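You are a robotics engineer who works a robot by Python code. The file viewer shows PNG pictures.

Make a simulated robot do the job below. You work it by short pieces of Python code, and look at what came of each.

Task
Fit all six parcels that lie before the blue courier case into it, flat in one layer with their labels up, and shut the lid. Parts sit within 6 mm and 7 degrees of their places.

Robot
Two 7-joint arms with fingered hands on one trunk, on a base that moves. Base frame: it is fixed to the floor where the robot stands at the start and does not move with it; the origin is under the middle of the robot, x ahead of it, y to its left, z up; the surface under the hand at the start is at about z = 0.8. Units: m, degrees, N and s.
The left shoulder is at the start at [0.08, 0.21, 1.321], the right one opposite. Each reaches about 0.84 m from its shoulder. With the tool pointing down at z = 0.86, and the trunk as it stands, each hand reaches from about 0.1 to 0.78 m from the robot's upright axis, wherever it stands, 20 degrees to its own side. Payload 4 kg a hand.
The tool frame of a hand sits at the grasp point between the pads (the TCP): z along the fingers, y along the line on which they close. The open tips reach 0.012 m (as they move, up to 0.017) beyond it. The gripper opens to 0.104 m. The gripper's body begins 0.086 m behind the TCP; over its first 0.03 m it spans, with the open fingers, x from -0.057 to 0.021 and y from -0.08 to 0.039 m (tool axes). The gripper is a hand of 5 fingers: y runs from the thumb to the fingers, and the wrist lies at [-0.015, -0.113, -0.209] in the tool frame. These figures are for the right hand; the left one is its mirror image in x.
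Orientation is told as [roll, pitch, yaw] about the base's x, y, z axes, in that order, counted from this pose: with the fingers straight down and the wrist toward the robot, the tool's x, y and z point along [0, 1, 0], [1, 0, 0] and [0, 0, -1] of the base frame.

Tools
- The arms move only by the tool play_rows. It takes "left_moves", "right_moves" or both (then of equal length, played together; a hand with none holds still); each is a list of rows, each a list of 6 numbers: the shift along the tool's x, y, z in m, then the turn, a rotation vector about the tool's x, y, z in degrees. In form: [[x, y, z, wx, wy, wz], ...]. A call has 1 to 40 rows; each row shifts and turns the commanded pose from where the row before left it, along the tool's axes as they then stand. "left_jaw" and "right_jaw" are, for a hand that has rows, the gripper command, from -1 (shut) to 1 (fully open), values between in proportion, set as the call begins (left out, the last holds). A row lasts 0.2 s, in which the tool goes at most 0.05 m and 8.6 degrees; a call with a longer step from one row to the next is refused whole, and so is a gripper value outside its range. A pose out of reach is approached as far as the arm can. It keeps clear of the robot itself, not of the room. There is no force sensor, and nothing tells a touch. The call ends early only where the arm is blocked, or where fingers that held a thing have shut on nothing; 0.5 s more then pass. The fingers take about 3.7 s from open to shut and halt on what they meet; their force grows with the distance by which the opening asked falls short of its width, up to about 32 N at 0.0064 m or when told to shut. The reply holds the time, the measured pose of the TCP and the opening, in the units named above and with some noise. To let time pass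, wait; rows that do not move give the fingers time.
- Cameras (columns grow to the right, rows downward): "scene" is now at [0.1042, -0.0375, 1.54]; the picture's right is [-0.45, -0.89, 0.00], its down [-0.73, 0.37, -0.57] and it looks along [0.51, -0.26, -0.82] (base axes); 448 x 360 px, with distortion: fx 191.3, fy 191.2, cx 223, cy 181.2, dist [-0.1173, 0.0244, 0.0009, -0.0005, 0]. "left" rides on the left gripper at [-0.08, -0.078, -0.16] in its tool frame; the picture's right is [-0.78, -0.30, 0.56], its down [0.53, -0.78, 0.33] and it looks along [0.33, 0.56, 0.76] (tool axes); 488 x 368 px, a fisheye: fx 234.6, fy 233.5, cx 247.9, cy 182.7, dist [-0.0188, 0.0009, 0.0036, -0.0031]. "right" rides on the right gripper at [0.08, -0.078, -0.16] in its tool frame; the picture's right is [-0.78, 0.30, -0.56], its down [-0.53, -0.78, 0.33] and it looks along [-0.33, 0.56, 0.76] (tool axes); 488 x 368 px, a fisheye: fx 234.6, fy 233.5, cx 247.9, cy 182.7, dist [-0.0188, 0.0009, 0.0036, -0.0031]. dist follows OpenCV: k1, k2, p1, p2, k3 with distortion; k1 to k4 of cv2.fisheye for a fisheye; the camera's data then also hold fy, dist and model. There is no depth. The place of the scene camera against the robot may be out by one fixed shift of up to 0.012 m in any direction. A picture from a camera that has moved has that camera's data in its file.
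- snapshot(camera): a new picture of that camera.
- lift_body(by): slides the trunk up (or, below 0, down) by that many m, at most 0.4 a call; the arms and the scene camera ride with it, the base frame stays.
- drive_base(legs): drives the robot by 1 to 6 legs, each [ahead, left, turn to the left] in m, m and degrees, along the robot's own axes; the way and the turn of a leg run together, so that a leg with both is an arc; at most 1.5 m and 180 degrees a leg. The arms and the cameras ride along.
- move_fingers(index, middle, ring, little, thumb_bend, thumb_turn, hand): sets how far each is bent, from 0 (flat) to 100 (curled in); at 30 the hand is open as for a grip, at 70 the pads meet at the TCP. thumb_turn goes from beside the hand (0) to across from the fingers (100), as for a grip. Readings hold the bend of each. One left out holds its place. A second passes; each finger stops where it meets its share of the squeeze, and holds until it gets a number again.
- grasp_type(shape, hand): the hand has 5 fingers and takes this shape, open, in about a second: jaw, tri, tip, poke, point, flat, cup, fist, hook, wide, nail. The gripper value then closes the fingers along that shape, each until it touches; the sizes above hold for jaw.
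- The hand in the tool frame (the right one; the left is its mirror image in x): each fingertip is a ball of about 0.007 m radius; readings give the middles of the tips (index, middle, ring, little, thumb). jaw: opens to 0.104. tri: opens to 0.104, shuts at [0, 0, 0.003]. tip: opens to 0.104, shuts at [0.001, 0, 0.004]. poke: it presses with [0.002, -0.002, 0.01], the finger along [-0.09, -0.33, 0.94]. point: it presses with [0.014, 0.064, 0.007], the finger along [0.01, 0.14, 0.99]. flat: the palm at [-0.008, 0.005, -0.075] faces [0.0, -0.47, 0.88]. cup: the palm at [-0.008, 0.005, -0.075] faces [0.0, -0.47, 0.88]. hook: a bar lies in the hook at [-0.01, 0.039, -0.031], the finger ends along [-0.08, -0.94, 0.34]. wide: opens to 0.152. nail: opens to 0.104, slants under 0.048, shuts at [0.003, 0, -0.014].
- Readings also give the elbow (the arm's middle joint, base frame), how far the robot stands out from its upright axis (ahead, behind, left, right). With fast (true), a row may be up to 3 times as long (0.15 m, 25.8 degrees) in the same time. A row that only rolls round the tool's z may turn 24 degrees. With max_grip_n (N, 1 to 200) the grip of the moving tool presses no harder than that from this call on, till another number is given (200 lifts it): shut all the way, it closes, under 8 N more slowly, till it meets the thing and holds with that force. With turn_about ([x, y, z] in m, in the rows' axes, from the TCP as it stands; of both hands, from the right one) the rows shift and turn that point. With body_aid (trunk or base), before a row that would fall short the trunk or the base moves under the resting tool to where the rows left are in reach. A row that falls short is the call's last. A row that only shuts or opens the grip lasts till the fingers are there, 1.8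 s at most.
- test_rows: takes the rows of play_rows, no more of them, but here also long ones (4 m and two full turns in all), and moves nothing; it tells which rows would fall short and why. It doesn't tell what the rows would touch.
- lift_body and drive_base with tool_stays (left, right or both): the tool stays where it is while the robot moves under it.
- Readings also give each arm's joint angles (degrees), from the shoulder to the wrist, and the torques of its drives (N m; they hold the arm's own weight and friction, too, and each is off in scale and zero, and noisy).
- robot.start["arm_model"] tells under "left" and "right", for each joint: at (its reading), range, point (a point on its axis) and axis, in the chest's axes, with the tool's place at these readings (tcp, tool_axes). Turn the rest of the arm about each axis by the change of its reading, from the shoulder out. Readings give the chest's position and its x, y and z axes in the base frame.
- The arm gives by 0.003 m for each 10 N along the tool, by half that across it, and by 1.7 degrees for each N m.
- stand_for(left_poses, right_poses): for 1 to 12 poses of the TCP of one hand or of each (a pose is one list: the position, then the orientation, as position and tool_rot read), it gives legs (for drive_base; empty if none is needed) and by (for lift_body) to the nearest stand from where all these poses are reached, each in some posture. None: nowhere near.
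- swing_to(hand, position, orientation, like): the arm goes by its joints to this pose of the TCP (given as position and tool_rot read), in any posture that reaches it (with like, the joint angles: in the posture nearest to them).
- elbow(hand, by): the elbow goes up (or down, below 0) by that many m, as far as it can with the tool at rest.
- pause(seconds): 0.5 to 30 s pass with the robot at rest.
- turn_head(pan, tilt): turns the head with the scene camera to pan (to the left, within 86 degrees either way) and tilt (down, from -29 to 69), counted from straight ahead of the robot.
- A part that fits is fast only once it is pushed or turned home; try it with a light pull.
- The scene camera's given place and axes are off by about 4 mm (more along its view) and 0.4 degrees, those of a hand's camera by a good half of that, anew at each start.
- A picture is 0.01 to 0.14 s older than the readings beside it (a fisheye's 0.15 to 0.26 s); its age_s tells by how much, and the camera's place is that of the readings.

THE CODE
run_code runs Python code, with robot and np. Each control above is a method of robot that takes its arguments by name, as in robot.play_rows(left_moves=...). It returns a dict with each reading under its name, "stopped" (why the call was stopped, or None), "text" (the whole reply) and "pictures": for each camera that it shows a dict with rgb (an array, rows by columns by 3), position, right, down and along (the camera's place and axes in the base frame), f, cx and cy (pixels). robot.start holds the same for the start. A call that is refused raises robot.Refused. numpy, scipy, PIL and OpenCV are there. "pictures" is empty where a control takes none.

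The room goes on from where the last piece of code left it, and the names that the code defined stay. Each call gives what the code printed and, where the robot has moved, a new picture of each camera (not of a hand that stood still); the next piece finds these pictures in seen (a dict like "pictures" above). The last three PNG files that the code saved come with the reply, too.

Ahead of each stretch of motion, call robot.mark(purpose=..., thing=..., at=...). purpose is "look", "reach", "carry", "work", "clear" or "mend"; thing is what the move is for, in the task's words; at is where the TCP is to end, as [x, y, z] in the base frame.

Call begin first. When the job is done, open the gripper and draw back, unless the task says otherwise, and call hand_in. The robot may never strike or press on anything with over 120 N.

Request:
begin()

```text
The code runs in /workdir/runs/start0.
clock: 0.0
left_position: [0.5027, -0.0537, 1.1326]
left_tool_rot: [0.1, 0.1, 0.0]
left_grip_width: 0.1036
left_shape: jaw
left_bend: [30.0, 30.0, 30.0, 30.0, 30.0, 97.0]
left_fingertips: [[-0.0064, 0.0579, 0.0032], [0.0108, 0.0587, 0.0036], [0.0277, 0.0599, 0.0003], [0.0429, 0.0572, -0.0197], [-0.0004, -0.0586, 0.002]]
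left_joint angles: [-10.4, 57.0, -42.2, 90.2, 9.3, -109.4, 51.0]
left_joint torques: [0.36, 12.85, 2.4, 4.09, -0.72, 0.51, -0.1]
left_elbow: [0.3224, 0.1812, 1.147]
right_position: [0.3387, -0.3586, 1.0622]
right_tool_rot: [0.1, 0.1, 0.0]
right_grip_width: 0.1036
right_shape: jaw
right_bend: [30.0, 30.0, 30.0, 30.0, 30.0, 97.0]
right_fingertips: [[0.0061, 0.0579, 0.0026], [-0.0114, 0.0588, 0.0034], [-0.0283, 0.0586, -0.0002], [-0.0429, 0.057, -0.0193], [0.0, -0.0594, 0.0018]]
right_joint angles: [34.5, 13.4, 15.6, 129.0, 26.6, -114.2, -33.4]
right_joint torques: [-0.15, 6.85, -0.19, 4.92, 0.35, 0.63, 0.01]
right_elbow: [0.1252, -0.2343, 1.0244]
trunk travel left (down, up): [-0.696, 0.144]
robot x, y, heading: [-0.002, -0.0023, -0.0]
stands out: [0.58, 0.27, 0.284, 0.423]
chest position: [0.0027, -0.0016, 1.3206]
chest axes: [[1.0, 0.0, -0.0022], [0.0, 1.0, 0.0009], [0.0022, -0.0009, 1.0]]
head pan, tilt: [-27.0, 55.2]
at 0 s; pictures: scene, right, left
```

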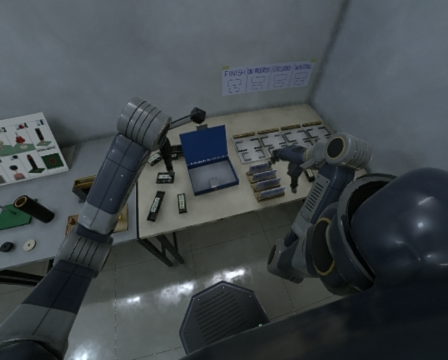

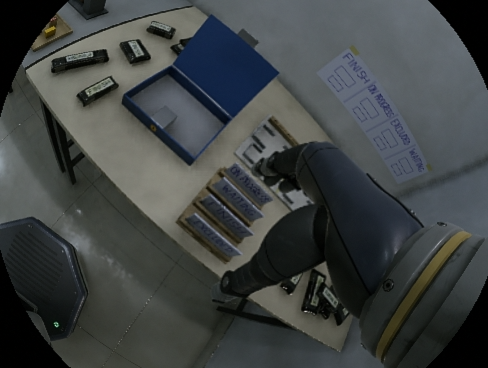

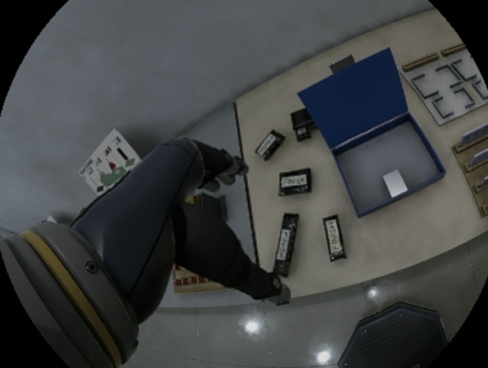

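```python
import cv2, json
from PIL import Image
print(robot.start.keys())
P=robot.start['pictures']
for k,v in P.items():
    print(k,{a:(b if a!='rgb' else b.shape) for a,b in v.items()})
print(robot.start['arm_model'])
def up(p,name,box=None,s=3,gain=1.0):
    im=p['rgb'] if isinstance(p,dict) else p
    if box: im=im[box[1]:box[3],box[0]:box[2]]
    im=cv2.resize(im,None,fx=s,fy=s,interpolation=cv2.INTER_CUBIC)
    im=np.clip(255*(im/255.)**(1/gain),0,255).astype(np.uint8)
    Image.fromarray(im).save(name)
up(P['scene'],'s.png',(120,90,340,250),6,1.5)
up(P['left'],'l.png',(220,30,488,310),4,1.5)
up(P['right'],'r.png',(20,0,300,200),4,1.5)
```

```text
dict_keys(['stopped', 'text', 'clock', 'left_position', 'left_tool_rot', 'left_grip_width', 'left_shape', 'left_bend', 'left_fingertips', 'left_joint angles', 'left_joint torques', 'left_elbow', 'right_position', 'right_tool_rot', 'right_grip_width', 'right_shape', 'right_bend', 'right_fingertips', 'right_joint angles', 'right_joint torques', 'right_elbow', 'trunk travel left (down, up)', 'robot x, y, heading', 'stands out', 'chest position', 'chest axes', 'head pan, tilt', 'pictures', 'arm_model'])
scene {'position': array([ 0.1042, -0.0375,  1.54  ]), 'right': array([-4.539e-01, -8.910e-01,  2.000e-04]), 'down': array([-0.7325,  0.373 , -0.5694]), 'along': array([ 0.5073, -0.2586, -0.822 ]), 'f': 191.3, 'cx': 223.0, 'cy': 181.2, 'fy': 191.2, 'dist': array([-0.1173,  0.0244,  0.0009, -0.0005,  0.    ]), 'model': 'radial', 'age_s': 0.045, 'rgb': (360, 448, 3)}
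right {'position': array([ 0.261 , -0.2809,  1.2229]), 'right': array([ 0.2961, -0.7772,  0.5552]), 'down': array([-0.7778, -0.5336, -0.3322]), 'along': array([ 0.5544, -0.3335, -0.7625]), 'f': 234.6, 'cx': 247.9, 'cy': 182.7, 'fy': 233.5, 'dist': array([-0.0188,  0.0009,  0.0036, -0.0031]), 'model': 'fisheye', 'age_s': 0.226, 'rgb': (368, 488, 3)}
left {'position': array([ 0.4252, -0.135 ,  1.2915]), 'right': array([-0.2972, -0.7754, -0.5572]), 'down': array([-0.7778,  0.535 , -0.3297]), 'along': array([ 0.5538,  0.3354, -0.7621]), 'f': 234.6, 'cx': 247.9, 'cy': 182.7, 'fy': 233.5, 'dist': array([-0.0188,  0.0009,  0.0036, -0.0031]), 'model': 'fisheye', 'age_s': 0.205, 'rgb': (368, 488, 3)}
{'left': {'at': [-10.41, 56.99, -42.21, 90.17, 9.26, -109.43, 51.03], 'range': [[-107.0, 107.0], [-66.0, 124.0], [-147.0, 147.0], [2.0, 147.0], [-164.0, 164.0], [-115.0, 115.0], [-172.0, 172.0]], 'point': [[0.0769, 0.2113, 0.0701], [0.0771, 0.2112, 0.0001], [0.1514, 0.1975, -0.0488], [0.3194, 0.1802, -0.1752], [0.3289, 0.113, -0.1045], [0.3843, -0.0365, 0.0228], [0.4266, -0.0365, -0.033]], 'axis': [[-0.0022, 0.0009, 1.0], [-0.1808, -0.9835, 0.0005], [-0.826, 0.1521, 0.5428], [-0.4926, -0.6628, -0.5639], [-0.2716, 0.7327, -0.624], [-0.6192, -0.6294, -0.4695], [-0.6045, 0.0004, 0.7966]], 'slides': [False, False, False, False, False, False, False], 'tcp': [0.4985, -0.0516, -0.186], 'tool_axes': [[-0.0002, 1.0, -0.0007], [1.0, 0.0002, 0.0033], [0.0033, -0.0007, -1.0]]}, 'right': {'at': [34.54, 13.44, 15.59, 129.02, 26.64, -114.2, -33.36], 'range': [[-107.0, 107.0], [-66.0, 124.0], [-147.0, 147.0], [2.0, 147.0], [-164.0, 164.0], [-115.0, 115.0], [-172.0, 172.0]], 'point': [[0.0769, -0.2087, 0.0705], [0.0771, -0.2088, 0.0005], [0.0945, -0.2207, -0.087], [0.1228, -0.2335, -0.2957], [0.1464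, -0.2701, -0.2078], [0.2196, -0.3723, -0.0472], [0.2619, -0.3724, -0.1029]], 'axis': [[0.0022, -0.0009, -1.0], [-0.567, -0.8238, -0.0005], [0.1936, -0.1326, -0.9721], [-0.7613, -0.6453, -0.0636], [0.3589, -0.501, 0.7875], [-0.4384, -0.8353, -0.3316], [0.6045, -0.001, -0.7966]], 'slides': [False, False, False, False, False, False, False], 'tcp': [0.3338, -0.3576, -0.256], 'tool_axes': [[0.0004, 1.0, -0.0009], [1.0, -0.0004, 0.0034], [0.0034, -0.0009, -1.0]]}}
at 0 s; pictures: s.png, l.png, r.png
```

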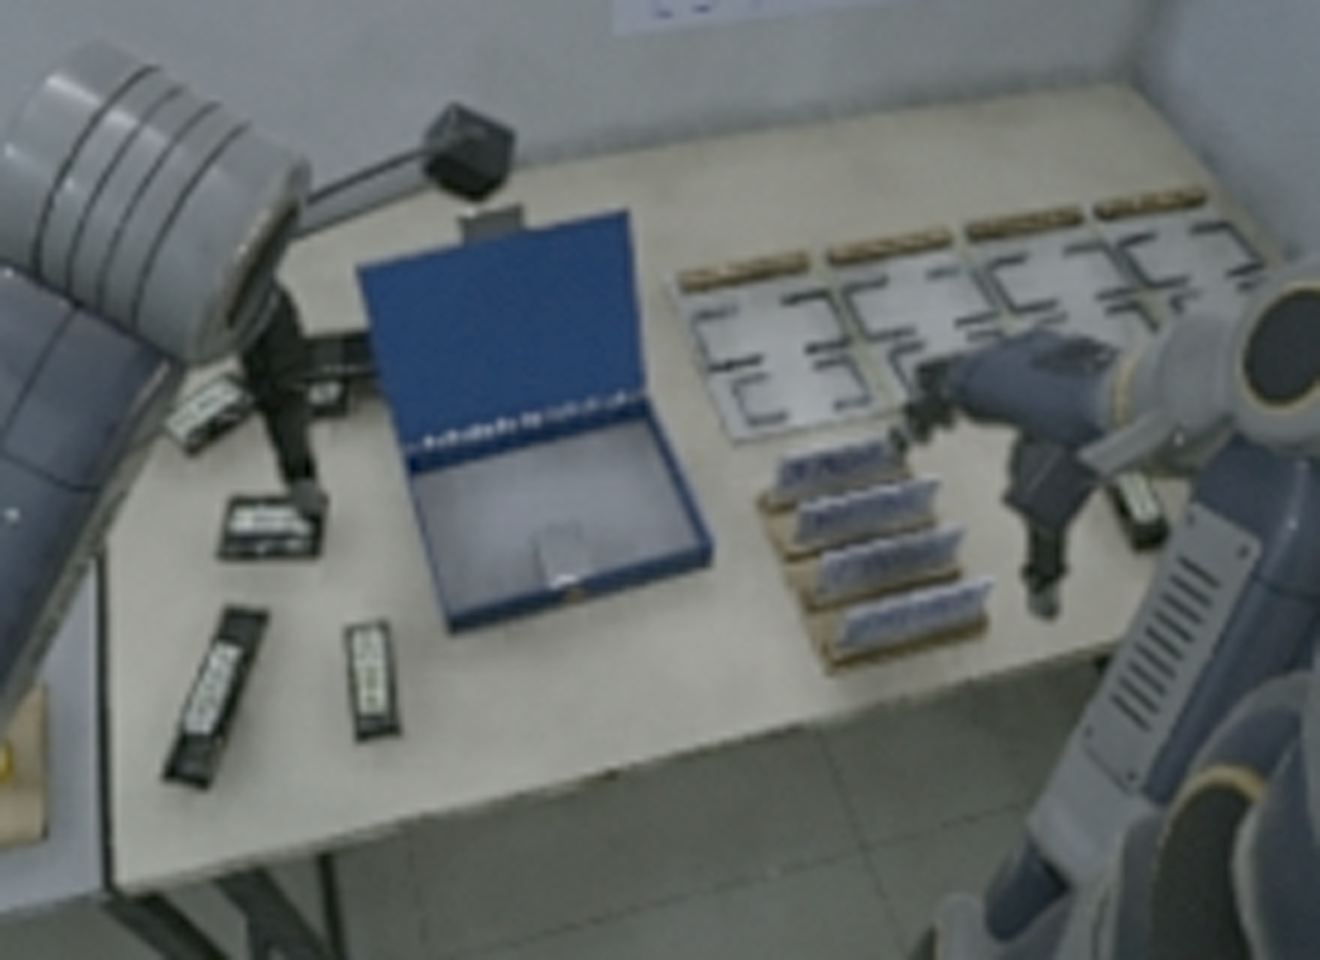

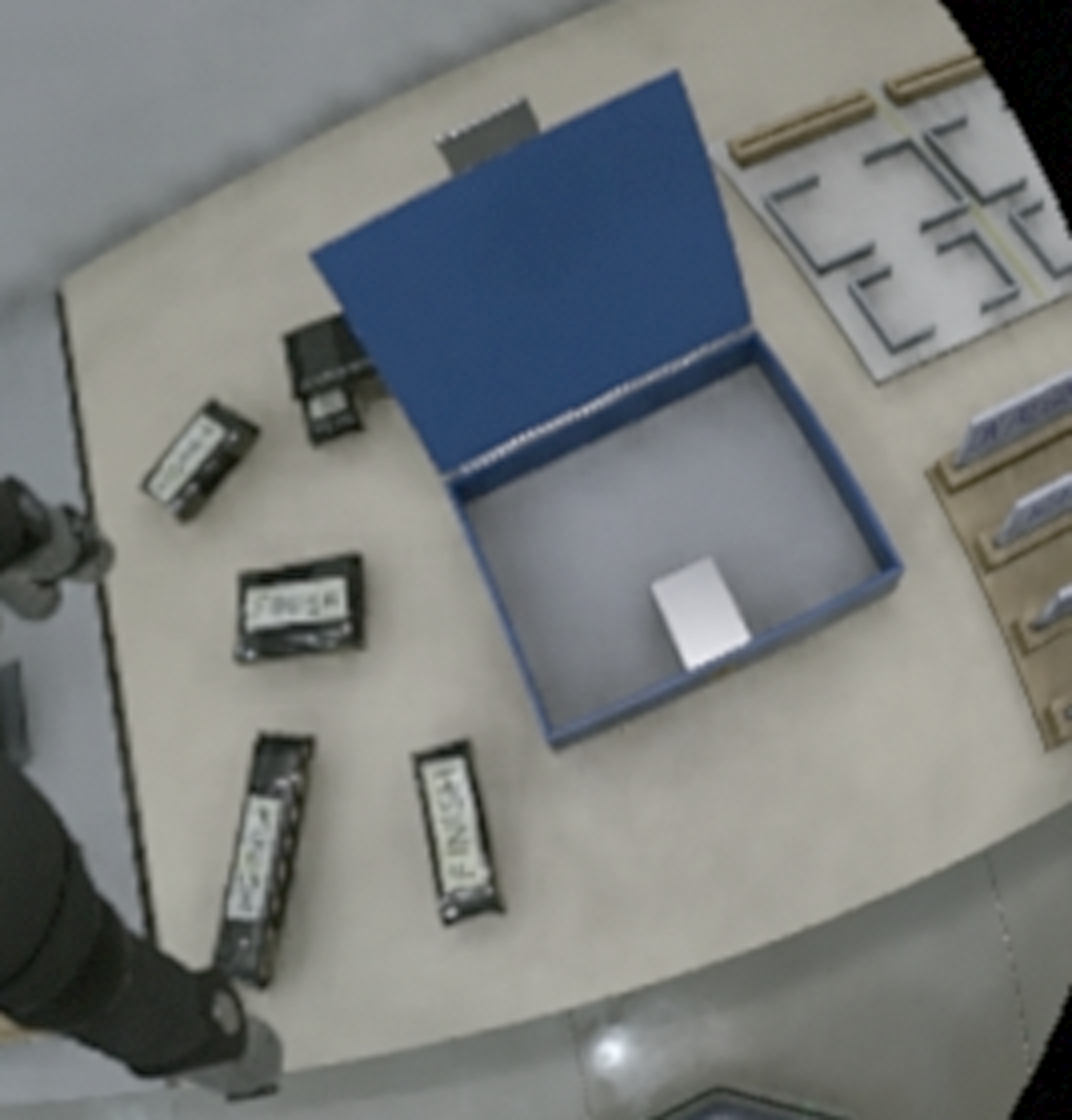

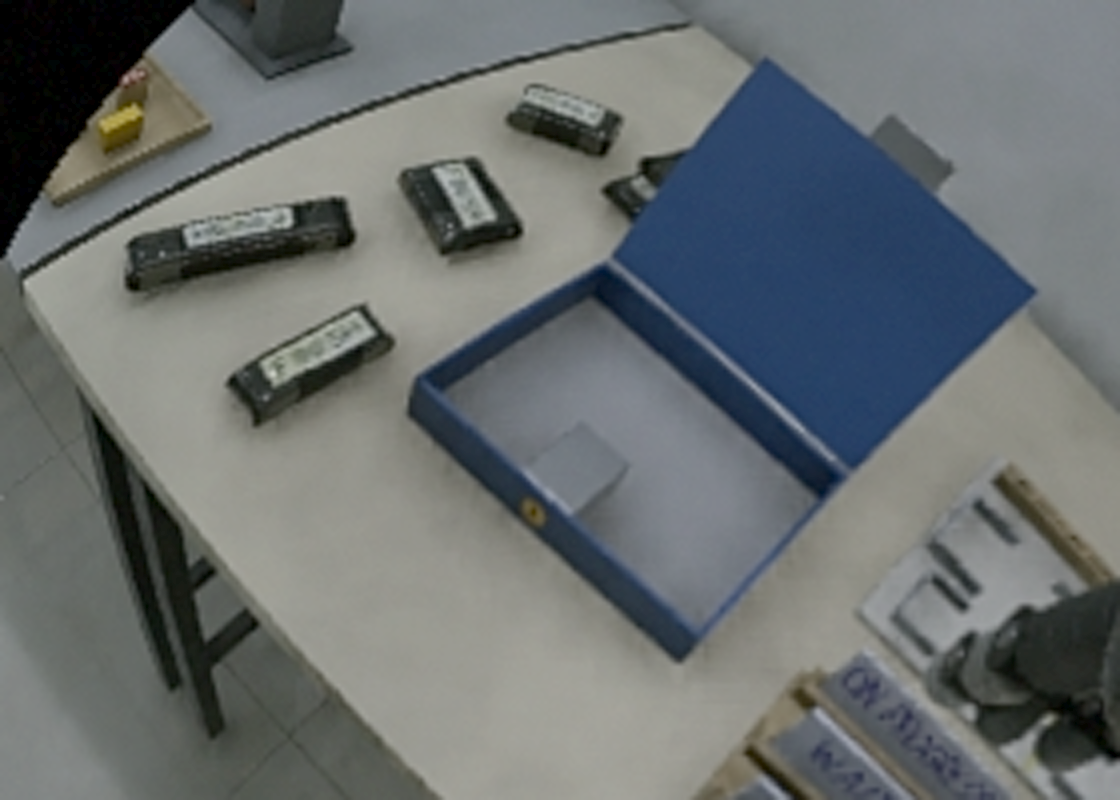

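```python
from scipy.spatial.transform import Rotation as Rot
from scipy.optimize import least_squares
def camR(p): return np.array([p['right'],p['down'],p['along']],float)
def proj(p,X):
    X=np.asarray(X,float); sh=X.shape[:-1]
    c=(X.reshape(-1,3)-p['position'])@camR(p).T
    d=p['dist']
    if p['model']=='fisheye':
        r=np.hypot(c[:,0],c[:,1]); th=np.arctan2(r,c[:,2])
        td=th*(1+d[0]*th**2+d[1]*th**4+d[2]*th**6+d[3]*th**8)
        td=np.where(th>1.45,10,td)
        u=c[:,0]/np.maximum(r,1e-9)*td; v=c[:,1]/np.maximum(r,1e-9)*td
    else:
        x=c[:,0]/c[:,2]; y=c[:,1]/c[:,2]; r2=x*x+y*y
        k=1+d[0]*r2+d[1]*r2**2+d[4]*r2**3
        u=x*k+2*d[2]*x*y+d[3]*(r2+2*x*x); v=y*k+d[2]*(r2+2*y*y)+2*d[3]*x*y
    return np.stack([u*p['f']+p['cx'],v*p['fy']+p['cy']],-1).reshape(sh+(2,))
def ray(p,uv):
    K=np.array([[p['f'],0,p['cx']],[0,p['fy'],p['cy']],[0,0,1]])
    pts=np.array(uv,float).reshape(-1,1,2)
    if p['model']=='fisheye': n=cv2.fisheye.undistortPoints(pts,K,np.array(p['dist'],float))
    else: n=cv2.undistortPointsIter(pts,K,np.array(p['dist'],float),None,None,(3,100,1e-9))
    n=n.reshape(-1,2); d=np.c_[n,np.ones(len(n))]@camR(p)
    d/=np.linalg.norm(d,axis=1)[:,None]
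    return d if np.ndim(uv)>1 else d[0]
def onz(p,uv,z):
    d=ray(p,uv); o=np.array(p['position'])
    return o+d*((z-o[2])/d[...,2])[...,None]
def tri(obs):
    A=np.zeros((3,3));b=np.zeros(3)
    for p,uv in obs:
        d=ray(p,uv);M=np.eye(3)-np.outer(d,d);A+=M;b+=M@p['position']
    X=np.linalg.solve(A,b)
    return X,[np.round(proj(p,X)-uv,1) for p,uv in obs]
def snap(cam,n=8):
    ps=[robot.snapshot(camera=cam)['pictures'][cam] for i in range(n)]
    q=dict(ps[-1]); q['rgb']=np.mean([a['rgb'].astype(float) for a in ps],0)
    for k in ['position','right','down','along']: q[k]=np.mean([a[k] for a in ps],0)
    return q
def top(p,z,name,xr,yr,res=0.0005,gain=1.5,grid=0.02):
    xs=np.arange(xr[1],xr[0],-res); ys=np.arange(yr[1],yr[0],-res)
    X,Y=np.meshgrid(xs,ys,indexing='ij')
    uv=proj(p,np.stack([X,Y,np.full_like(X,z)],-1)).astype(np.float32)
    im=cv2.remap(p['rgb'].astype(np.float32),uv[...,0],uv[...,1],cv2.INTER_CUBIC)
    im=np.ascontiguousarray(np.clip(255*(np.clip(im,0,255)/255.)**(1/gain),0,255).astype(np.uint8))
    if grid:
        for x in np.arange(np.ceil(xr[0]/grid)*grid,xr[1],grid):
            r=int(round((xr[1]-x)/res)); cv2.line(im,(0,r),(12,r),(255,0,0),1); cv2.putText(im,'%.2f'%x,(14,r+4),0,0.4,(255,0,0),1)
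            for y in np.arange(np.ceil(yr[0]/grid)*grid,yr[1],grid):
                c=int(round((yr[1]-y)/res)); cv2.circle(im,(c,r),1,(255,0,0),-1)
        for y in np.arange(np.ceil(yr[0]/grid)*grid,yr[1],grid):
            c=int(round((yr[1]-y)/res)); cv2.line(im,(c,0),(c,12),(255,0,0),1); cv2.putText(im,'%.2f'%y,(c-16,24),0,0.35,(255,0,0),1)
    if name: Image.fromarray(im).save(name)
    return im
def up(p,name,box=None,s=3,gain=1.0):
    im=p['rgb'] if isinstance(p,dict) else p
    if box: im=im[box[1]:box[3],box[0]:box[2]]
    im=cv2.resize(im.astype(np.float32),None,fx=s,fy=s,interpolation=cv2.INTER_CUBIC)
    im=np.clip(255*(np.clip(im,0,255)/255.)**(1/gain),0,255).astype(np.uint8)
    if name: Image.fromarray(im).save(name)
    return im
S0=snap('scene');L0=snap('left');R0=snap('right')
print(L0['position'],R0['position'],S0['position'])
def cL(u,v): return ((u+.5)/4-.5+220,(v+.5)/4-.5+30)
def cR(u,v): return ((u+.5)/4-.5+20,(v+.5)/4-.5)
def cS(u,v): return ((u+.5)/6-.5+120,(v+.5)/6-.5+90)
pts={'lidL':((312,256),(767,58),(358,269)),'lidR':((678,70),(1036,291),(628,211)),
'FLtop':((553,738),(416,378),(449,620)),'FRtop':((903,569),(695,640),(713,548)),
'BLtop':((445,478),(610,262),(405,455)),'BRtop':((755,330),(850,470),(648,398)),
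'tabL':((436,140),(890,115),(460,216)),'tabR':((526,98),(954,165),(522,205)),
'blkBL':((652,583),(581,423),(533,532)),'blkBR':((712,557),(629,464),(580,522)),
'mat':((879,384),(858,611),(735,441)),'tableFL':((168,1085),(20,280),(112,893))}
for k,(l,r,s) in pts.items():
    X,e=tri([(L0,cL(*l)),(R0,cR(*r)),(S0,cS(*s))]); X2,e2=tri([(L0,cL(*l)),(R0,cR(*r))])
    print(k,X.round(4),e,X2.round(4),e2)
top(L0,0.82,'l.png',(0.3,0.8),(-0.35,0.15))
top(R0,0.82,'r.png',(0.3,0.8),(-0.35,0.15))
top(S0,0.82,'s.png',(0.3,0.8),(-0.35,0.15))
```

```text
[ 0.4252 -0.135   1.2915] [ 0.261  -0.2809  1.2229] [ 0.1042 -0.0375  1.54  ]
lidL [ 0.7494 -0.1575  0.9885] [array([-0.9,  0.2]), array([-0.9,  0.4]), array([ 0.5, -0.5])] [ 0.7455 -0.1593  0.992 ] [array([ 0.1, -0.3]), array([-0.3,  0. ])]
lidR [ 0.7131 -0.3566  0.9918] [array([-0.6,  0.9]), array([-0.2, -0.3]), array([ 0.5, -0.3])] [ 0.7127 -0.3578  0.9925] [array([-0.1,  0.4]), array([ 0.4, -0.1])]
FLtop [ 0.5438 -0.1247  0.8376] [array([-1.4,  1. ]), array([-1. ,  1.7]), array([ 0.3, -1.2])] [ 0.541  -0.128   0.8482] [array([-0.1,  0.2]), array([ 0.2, -0. ])]
FRtop [ 0.5101 -0.3236  0.8391] [array([-1. ,  1.5]), array([-0.2,  0.7]), array([ 0.3, -0.8])] [ 0.5094 -0.3237  0.8446] [array([-0.2,  0.7]), array([ 0.7, -0.1])]
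BLtop [ 0.7012 -0.1503  0.8375] [array([-0.5,  0.7]), array([-0.7,  0.8]), array([ 0.2, -0.8])] [ 0.6984 -0.152   0.8433] [array([-0.,  0.]), array([ 0., -0.])]
BRtop [ 0.6585 -0.3457  0.8497] [array([0. , 0.8]), array([-1.1,  0.7]), array([ 0.1, -1. ])] [ 0.6588 -0.3462  0.8529] [array([ 0.1, -0.2]), array([-0.2,  0. ])]
tabL [ 0.7448 -0.236   1.0073] [array([-0.7,  0.6]), array([ 0.4, -0.1]), array([ 0.3, -0. ])] [ 0.7426 -0.2364  1.0084] [array([-0.1,  0.6]), array([ 0.5, -0.1])]
tabR [ 0.7305 -0.2798  1.0119] [array([-0.9,  0.6]), array([-0.1, -0.1]), array([ 0.5, -0.2])] [ 0.7283 -0.2806  1.0134] [array([-0. ,  0.4]), array([ 0.3, -0.1])]
blkBL [ 0.5826 -0.2095  0.839 ] [array([-1. ,  0.7]), array([-0.3,  0.5]), array([ 0.4, -0.5])] [ 0.5806 -0.2106  0.8438] [array([-0.1,  0.3]), array([ 0.3, -0. ])]
blkBR [ 0.5746 -0.2439  0.8416] [array([-0.5,  0.5]), array([-0.8,  0.7]), array([ 0.2, -0.7])] [ 0.5735 -0.2444  0.846 ] [array([ 0. , -0.1]), array([-0.1,  0. ])]
mat [ 0.603  -0.3975  0.8201] [array([-0.1,  0.3]), array([-0.,  0.]), array([ 0.1, -0.1])] [ 0.6028 -0.3976  0.8208] [array([-0. ,  0.1]), array([ 0.1, -0. ])]
tableFL [0.4763 0.162  0.7904] [array([ 0.3, -0.1]), array([-1.2,  1.4]), array([-0.5, -1. ])] [0.4767 0.1574 0.7977] [array([ 0.3, -0.5]), array([-0.5, -0. ])]
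at 0 s; pictures: l.png, r.png, s.png
```

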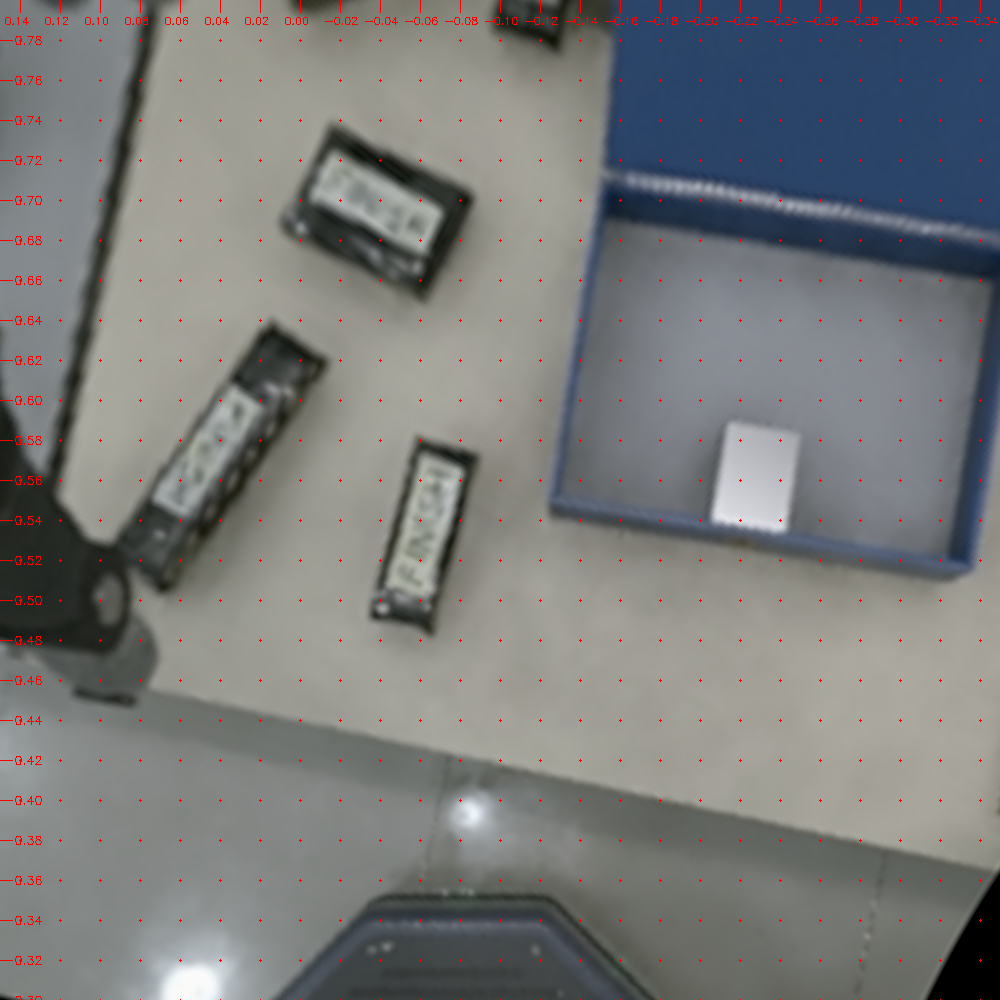

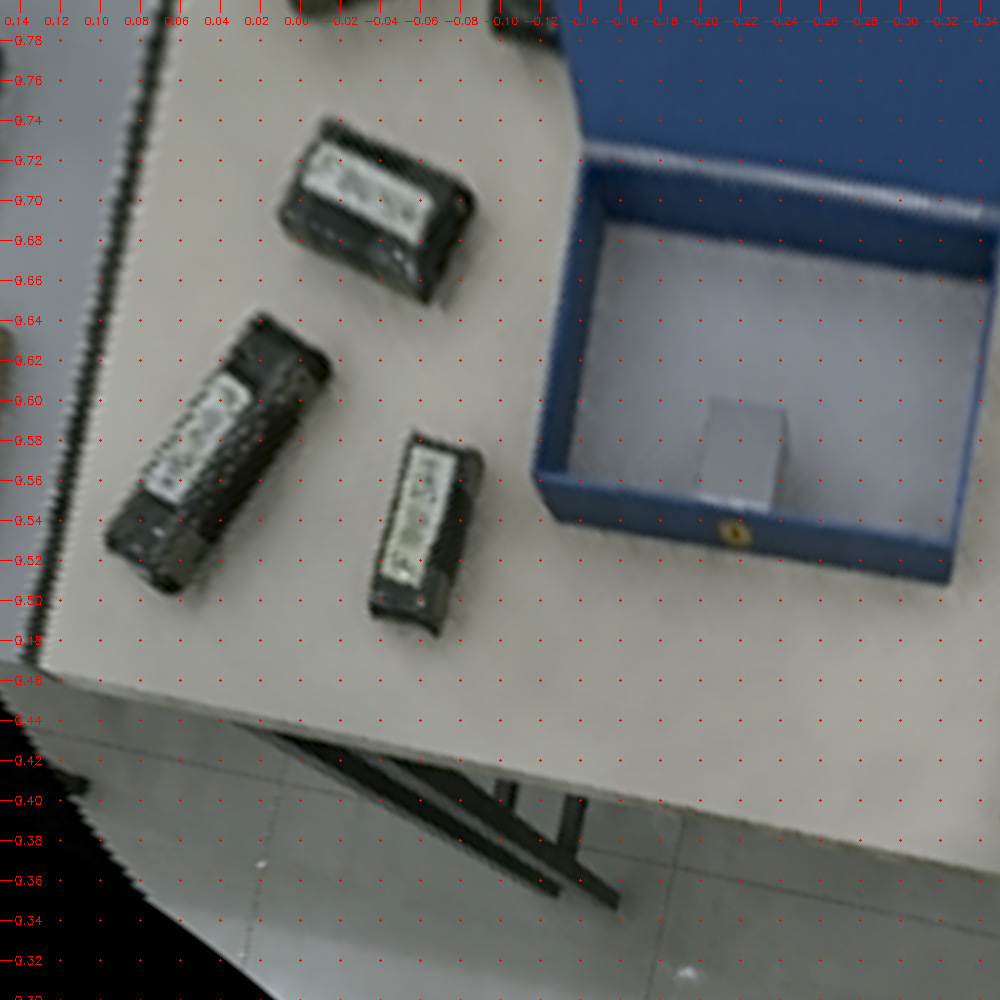

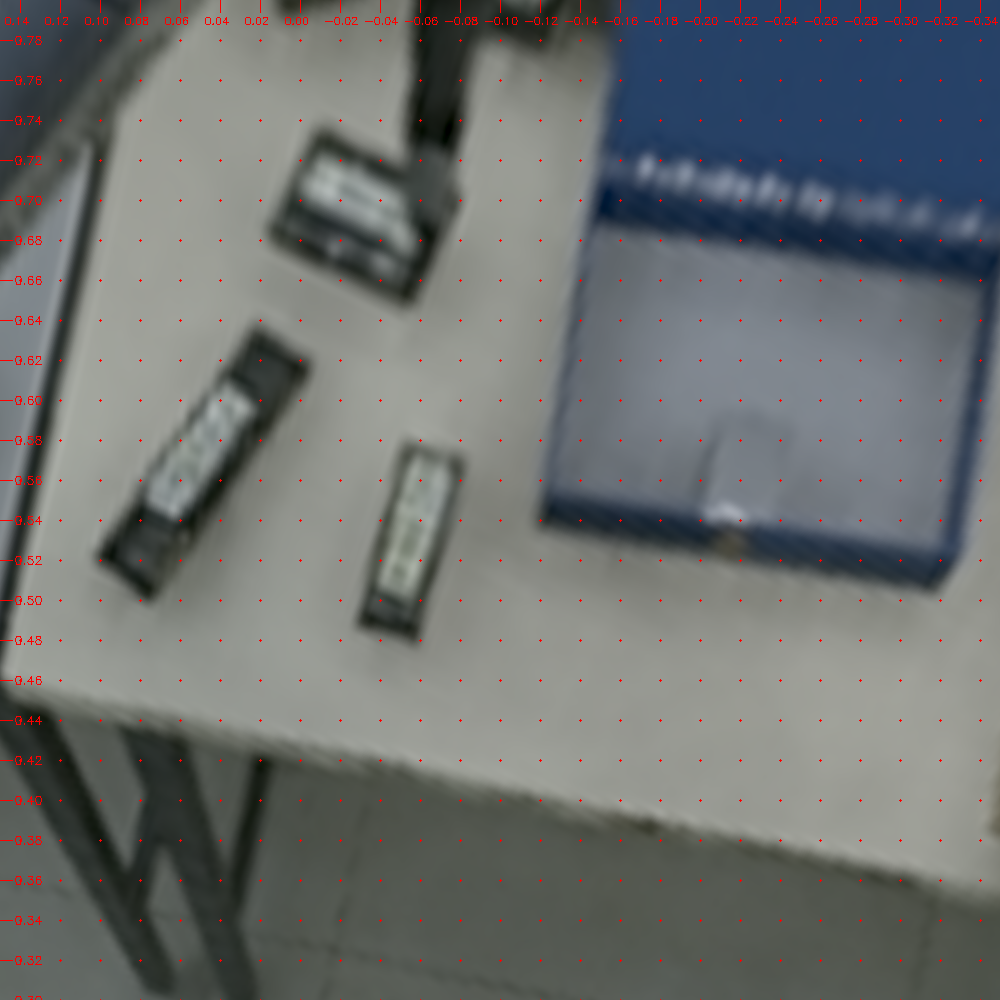

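```python
top(L0,0.835,'l.png',(0.64,0.96),(-0.26,0.1),res=0.00035,gain=2)
up(L0,'r.png',(245,95,335,205),10,2)
up(S0,'s.png',(140,130,200,190),14,2)
```

```text
at 0 s; pictures: l.png, r.png, s.png
```

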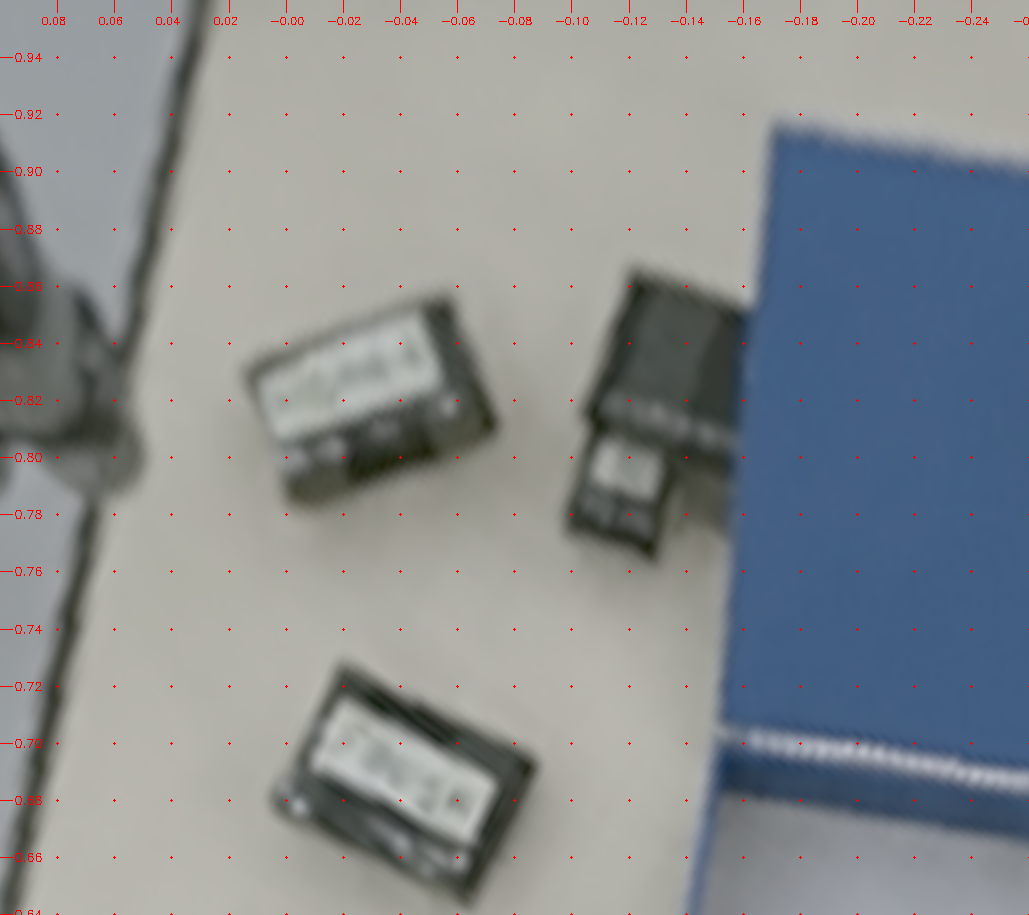

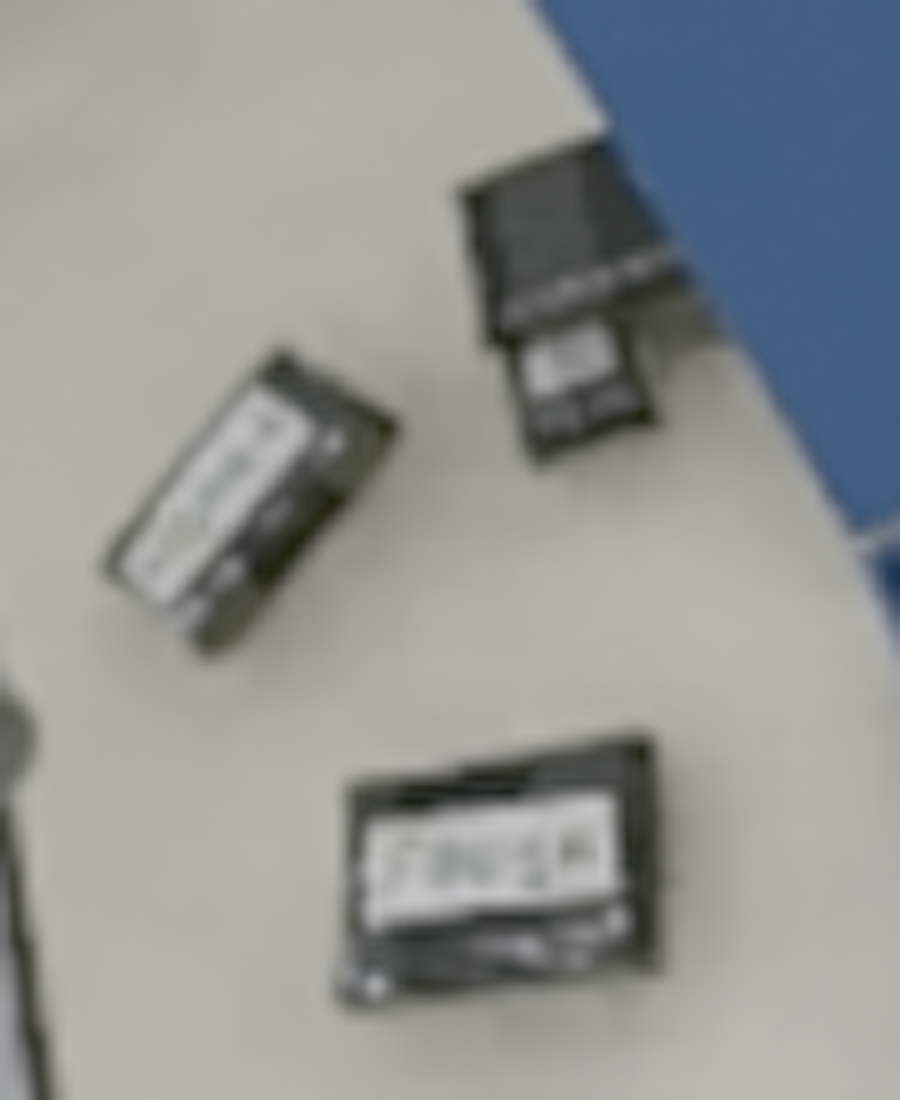

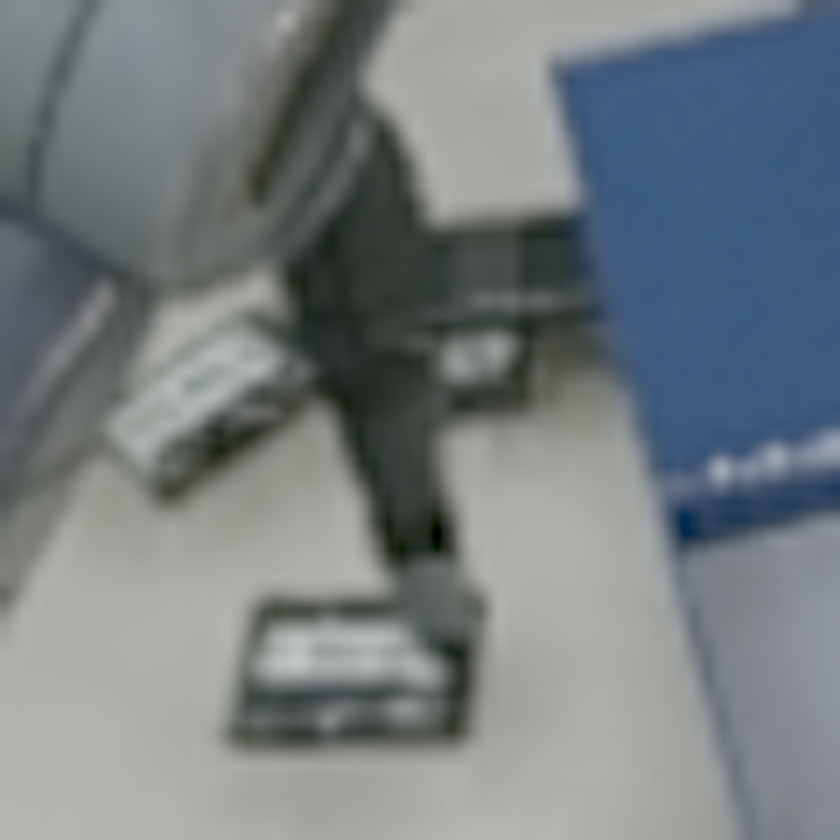

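```python
up(R0,'r.png',(150,100,400,368),4,1.8)
top(S0,0.82,'s.png',(0.1,1.1),(-1.0,0.3),res=0.001,grid=0.1)
up(L0,'l.png',None,2.5,1.8)
print(robot.start['text'])
```

```text
clock: 0.0
left_position: [0.5027, -0.0537, 1.1326]
left_tool_rot: [0.1, 0.1, 0.0]
left_grip_width: 0.1036
left_shape: jaw
left_bend: [30.0, 30.0, 30.0, 30.0, 30.0, 97.0]
left_fingertips: [[-0.0064, 0.0579, 0.0032], [0.0108, 0.0587, 0.0036], [0.0277, 0.0599, 0.0003], [0.0429, 0.0572, -0.0197], [-0.0004, -0.0586, 0.002]]
left_joint angles: [-10.4, 57.0, -42.2, 90.2, 9.3, -109.4, 51.0]
left_joint torques: [0.36, 12.85, 2.4, 4.09, -0.72, 0.51, -0.1]
left_elbow: [0.3224, 0.1812, 1.147]
right_position: [0.3387, -0.3586, 1.0622]
right_tool_rot: [0.1, 0.1, 0.0]
right_grip_width: 0.1036
right_shape: jaw
right_bend: [30.0, 30.0, 30.0, 30.0, 30.0, 97.0]
right_fingertips: [[0.0061, 0.0579, 0.0026], [-0.0114, 0.0588, 0.0034], [-0.0283, 0.0586, -0.0002], [-0.0429, 0.057, -0.0193], [0.0, -0.0594, 0.0018]]
right_joint angles: [34.5, 13.4, 15.6, 129.0, 26.6, -114.2, -33.4]
right_joint torques: [-0.15, 6.85, -0.19, 4.92, 0.35, 0.63, 0.01]
right_elbow: [0.1252, -0.2343, 1.0244]
trunk travel left (down, up): [-0.696, 0.144]
robot x, y, heading: [-0.002, -0.0023, -0.0]
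stands out: [0.58, 0.27, 0.284, 0.423]
chest position: [0.0027, -0.0016, 1.3206]
chest axes: [[1.0, 0.0, -0.0022], [0.0, 1.0, 0.0009], [0.0022, -0.0009, 1.0]]
head pan, tilt: [-27.0, 55.2]
at 0 s; pictures: r.png, s.png, l.png
```

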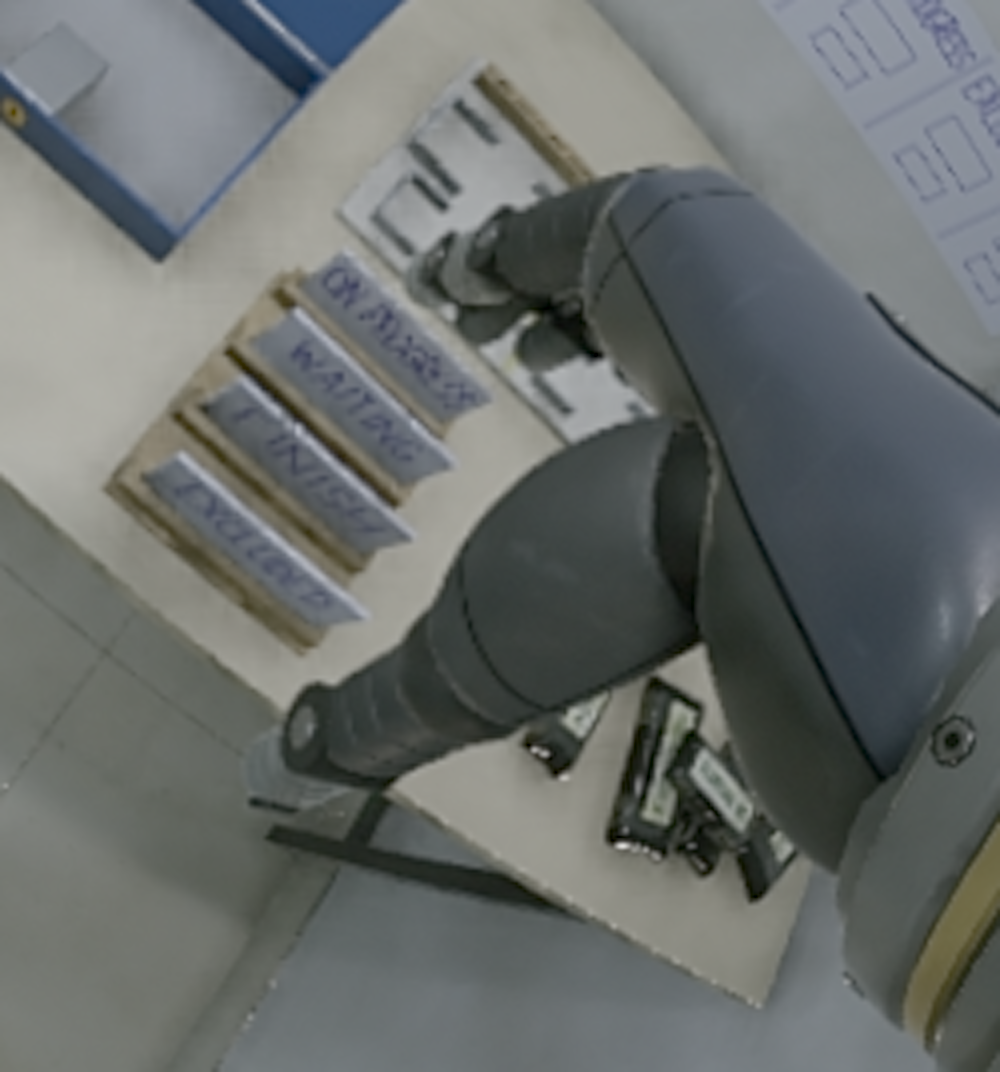

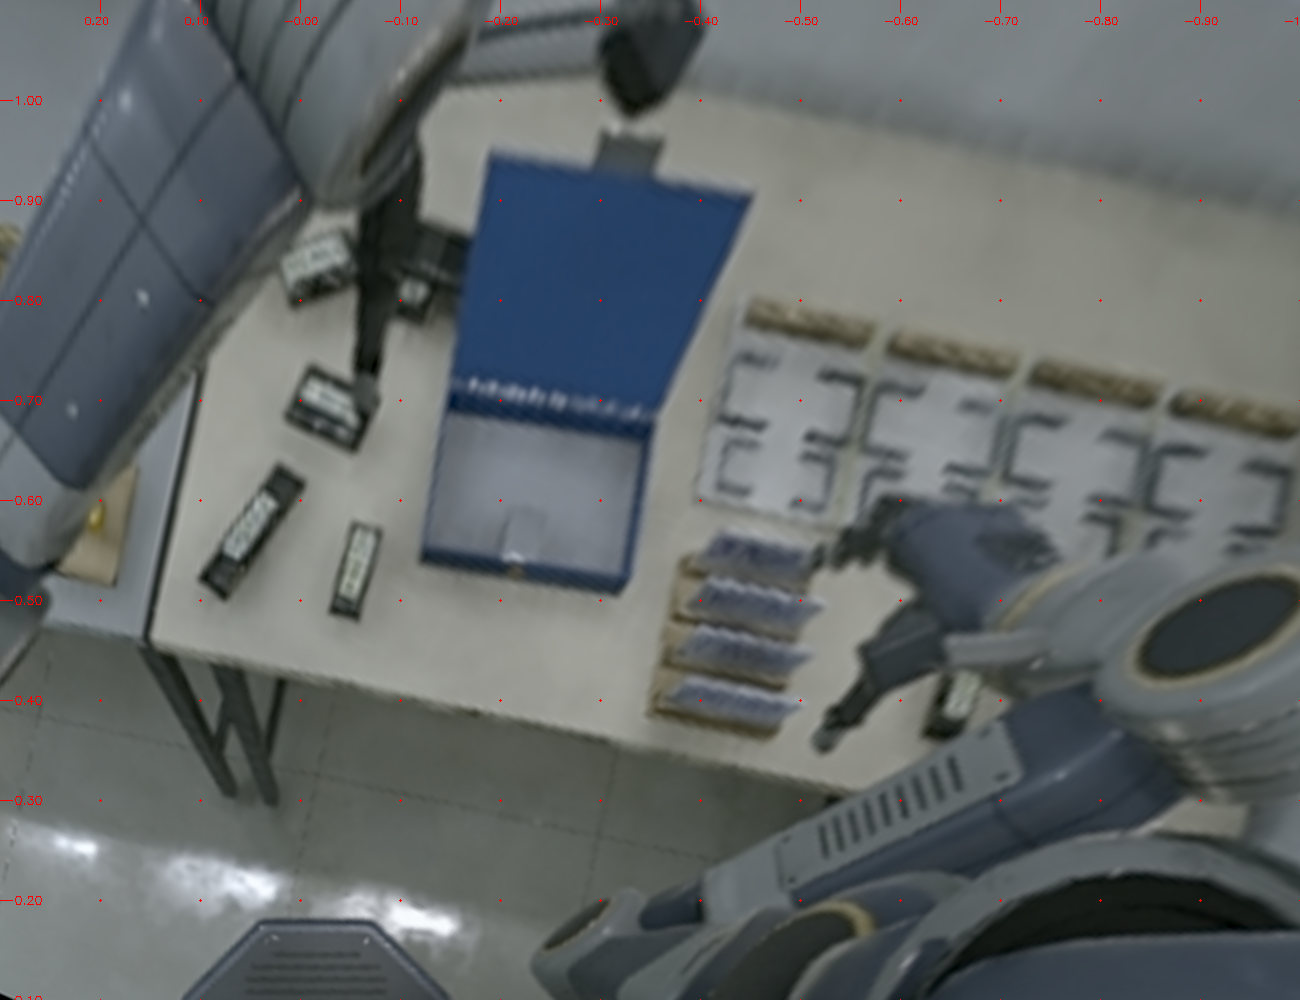

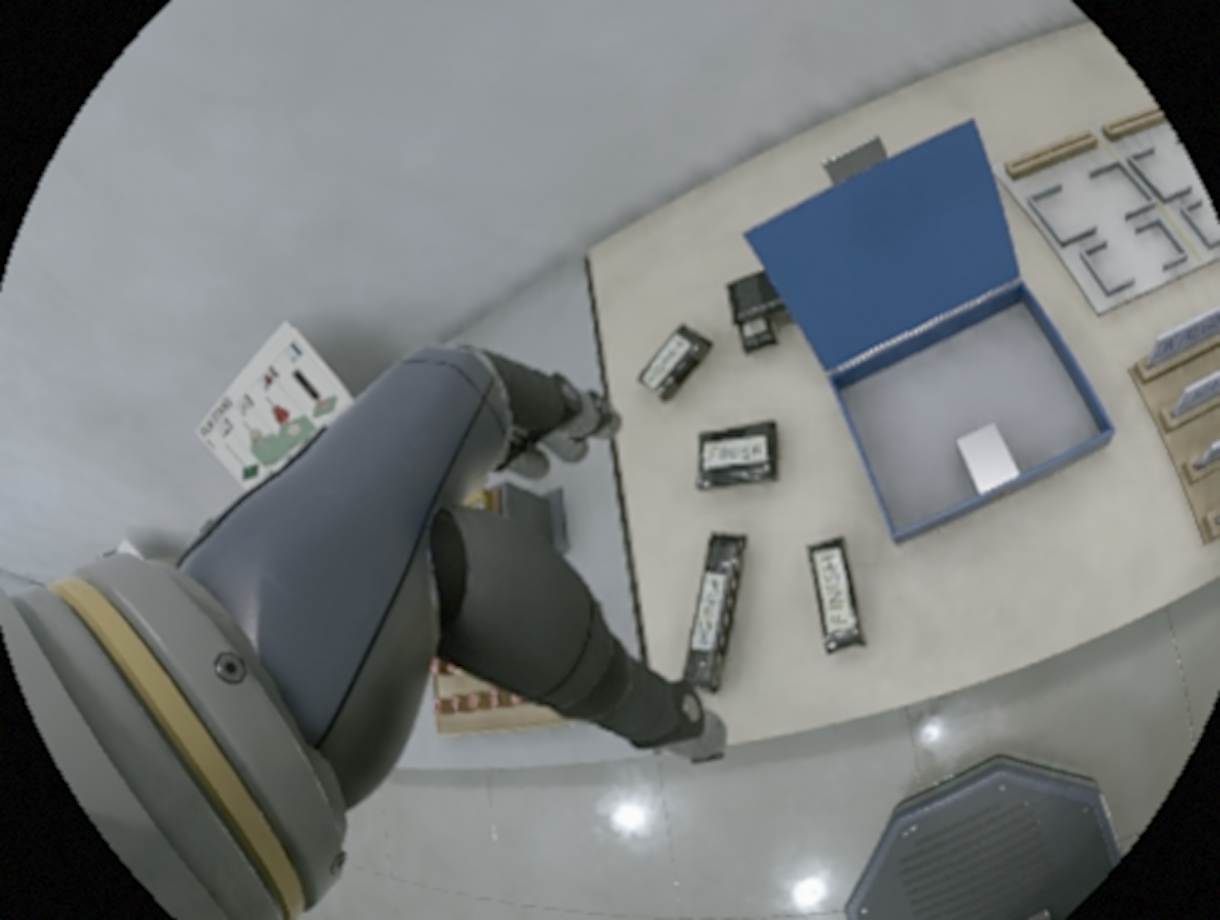

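```python
AM=robot.start['arm_model']
R00=np.array([[0,1,0],[1,0,0],[0,0,-1]],float).T
def rpy2R(r): return Rot.from_euler('xyz',r,degrees=True).as_matrix()@R00
def R2rpy(R): return Rot.from_matrix(R@R00.T).as_euler('xyz',degrees=True)
def rod(a,t):
    K=np.array([[0,-a[2],a[1]],[a[2],0,-a[0]],[-a[1],a[0],0]]); return np.eye(3)+np.sin(t)*K+(1-np.cos(t))*K@K
def fk(h,q,pts=False):
    m=AM[h];R=np.eye(3);t=np.zeros(3);PP=[]
    for i in range(7):
        a=np.array(m['axis'][i]);a=a/np.linalg.norm(a);p=np.array(m['point'][i])
        PP.append(R@p+t)
        Ri=rod(a,np.radians(q[i]-m['at'][i])); t=R@(p-Ri@p)+t; R=R@Ri
    out=(R@np.array(m['tcp'])+t,R@np.array(m['tool_axes']).T)
    return out+(PP,) if pts else out
print(fk('left',AM['left']['at']))
print('leg feet',onz(S0,[(172,266),(184,265),(222,281),(193,297),(250,288)],0.0).round(3))
print('base front',onz(S0,[(222,281),(193,297),(250,288)],0.25).round(3))
print(tri([(S0,(222,281)),(L0,(437,313))]), tri([(S0,(193,297)),(L0,(359,321))]),tri([(S0,(222,281)),(L0,(399,302))]),tri([(S0,(193,297)),(L0,(399,302))]))
up(S0,'s.png',(100,200,320,360),5,1.8)
poses={'A':[0.572,0.04,.83,0,0,-125],'B':[0.53,-0.06,.83,0,0,-105],'C':[.69,-.04,.83,0,0,-28],'D':[.825,-.027,.83,0,0,23],'E':[.81,-.125,.83,0,0,-110],'F':[.81,-.17,.855,0,0,-20],
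'c1':[.66,-.3,.83,0,0,-9],'c2':[.58,-.31,.83,0,0,-99],'c3':[.6,-.16,.83,0,0,-99],'c4':[.54,-.28,.83,0,0,-9]}
for k,v in poses.items():
    print(k,robot.stand_for(left_poses=[v])['text'].replace('\n',' | '))
print(robot.stand_for(left_poses=list(poses.values()))['text'])
```

```text
(array([ 0.4985, -0.0516, -0.186 ]), array([[-2.0e-04,  1.0e+00,  3.3e-03],
       [ 1.0e+00,  2.0e-04, -7.0e-04],
       [-7.0e-04,  3.3e-03, -1.0e+00]]))
leg feet [[ 0.527  0.186  0.   ]
 [ 0.494  0.099  0.   ]
 [ 0.262 -0.11   0.   ]
 [ 0.257  0.124  0.   ]
 [ 0.125 -0.269  0.   ]]
base front [[ 0.236 -0.098  0.25 ]
 [ 0.233  0.097  0.25 ]
 [ 0.122 -0.231  0.25 ]]
(array([ 0.21144946, -0.14514499,  0.58033923]), [array([11. , -8.3]), array([-18.2,  13.4])]) (array([0.24396095, 0.10663023, 0.11780531]), [array([ 0.7, -0.1]), array([-1. ,  0.1])]) (array([ 0.24518581, -0.10593759,  0.15209047]), [array([ 0.5, -0.1]), array([-0.7,  0.2])]) (array([ 0.2493705 , -0.01596117,  0.38709954]), [array([ 14.4, -14.1]), array([-21.2,  19.7])])
A legs: [[0.15, 0.0, 0.0]] | by: -0.1
B legs: [[0.15, 0.0, 0.0]] | by: 0.0
C legs: [[0.15, -0.075, 0.0]] | by: 0.0
D legs: [[0.225, -0.15, 0.0]] | by: -0.1
E legs: [[0.375, -0.225, 0.0]] | by: -0.1
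F legs: [[0.225, -0.15, 0.0]] | by: -0.1
c1 legs: [[0.15, -0.15, 0.0]] | by: -0.2
c2 legs: [[0.15, -0.15, 0.0]] | by: -0.2
c3 legs: [[0.15, -0.075, 0.0]] | by: -0.1
c4 legs: [[0.075, -0.075, 0.0]] | by: -0.2
legs: [[0.375, -0.225, 0.0]]
by: -0.1
at 0 s; pictures: scene, s.png
```

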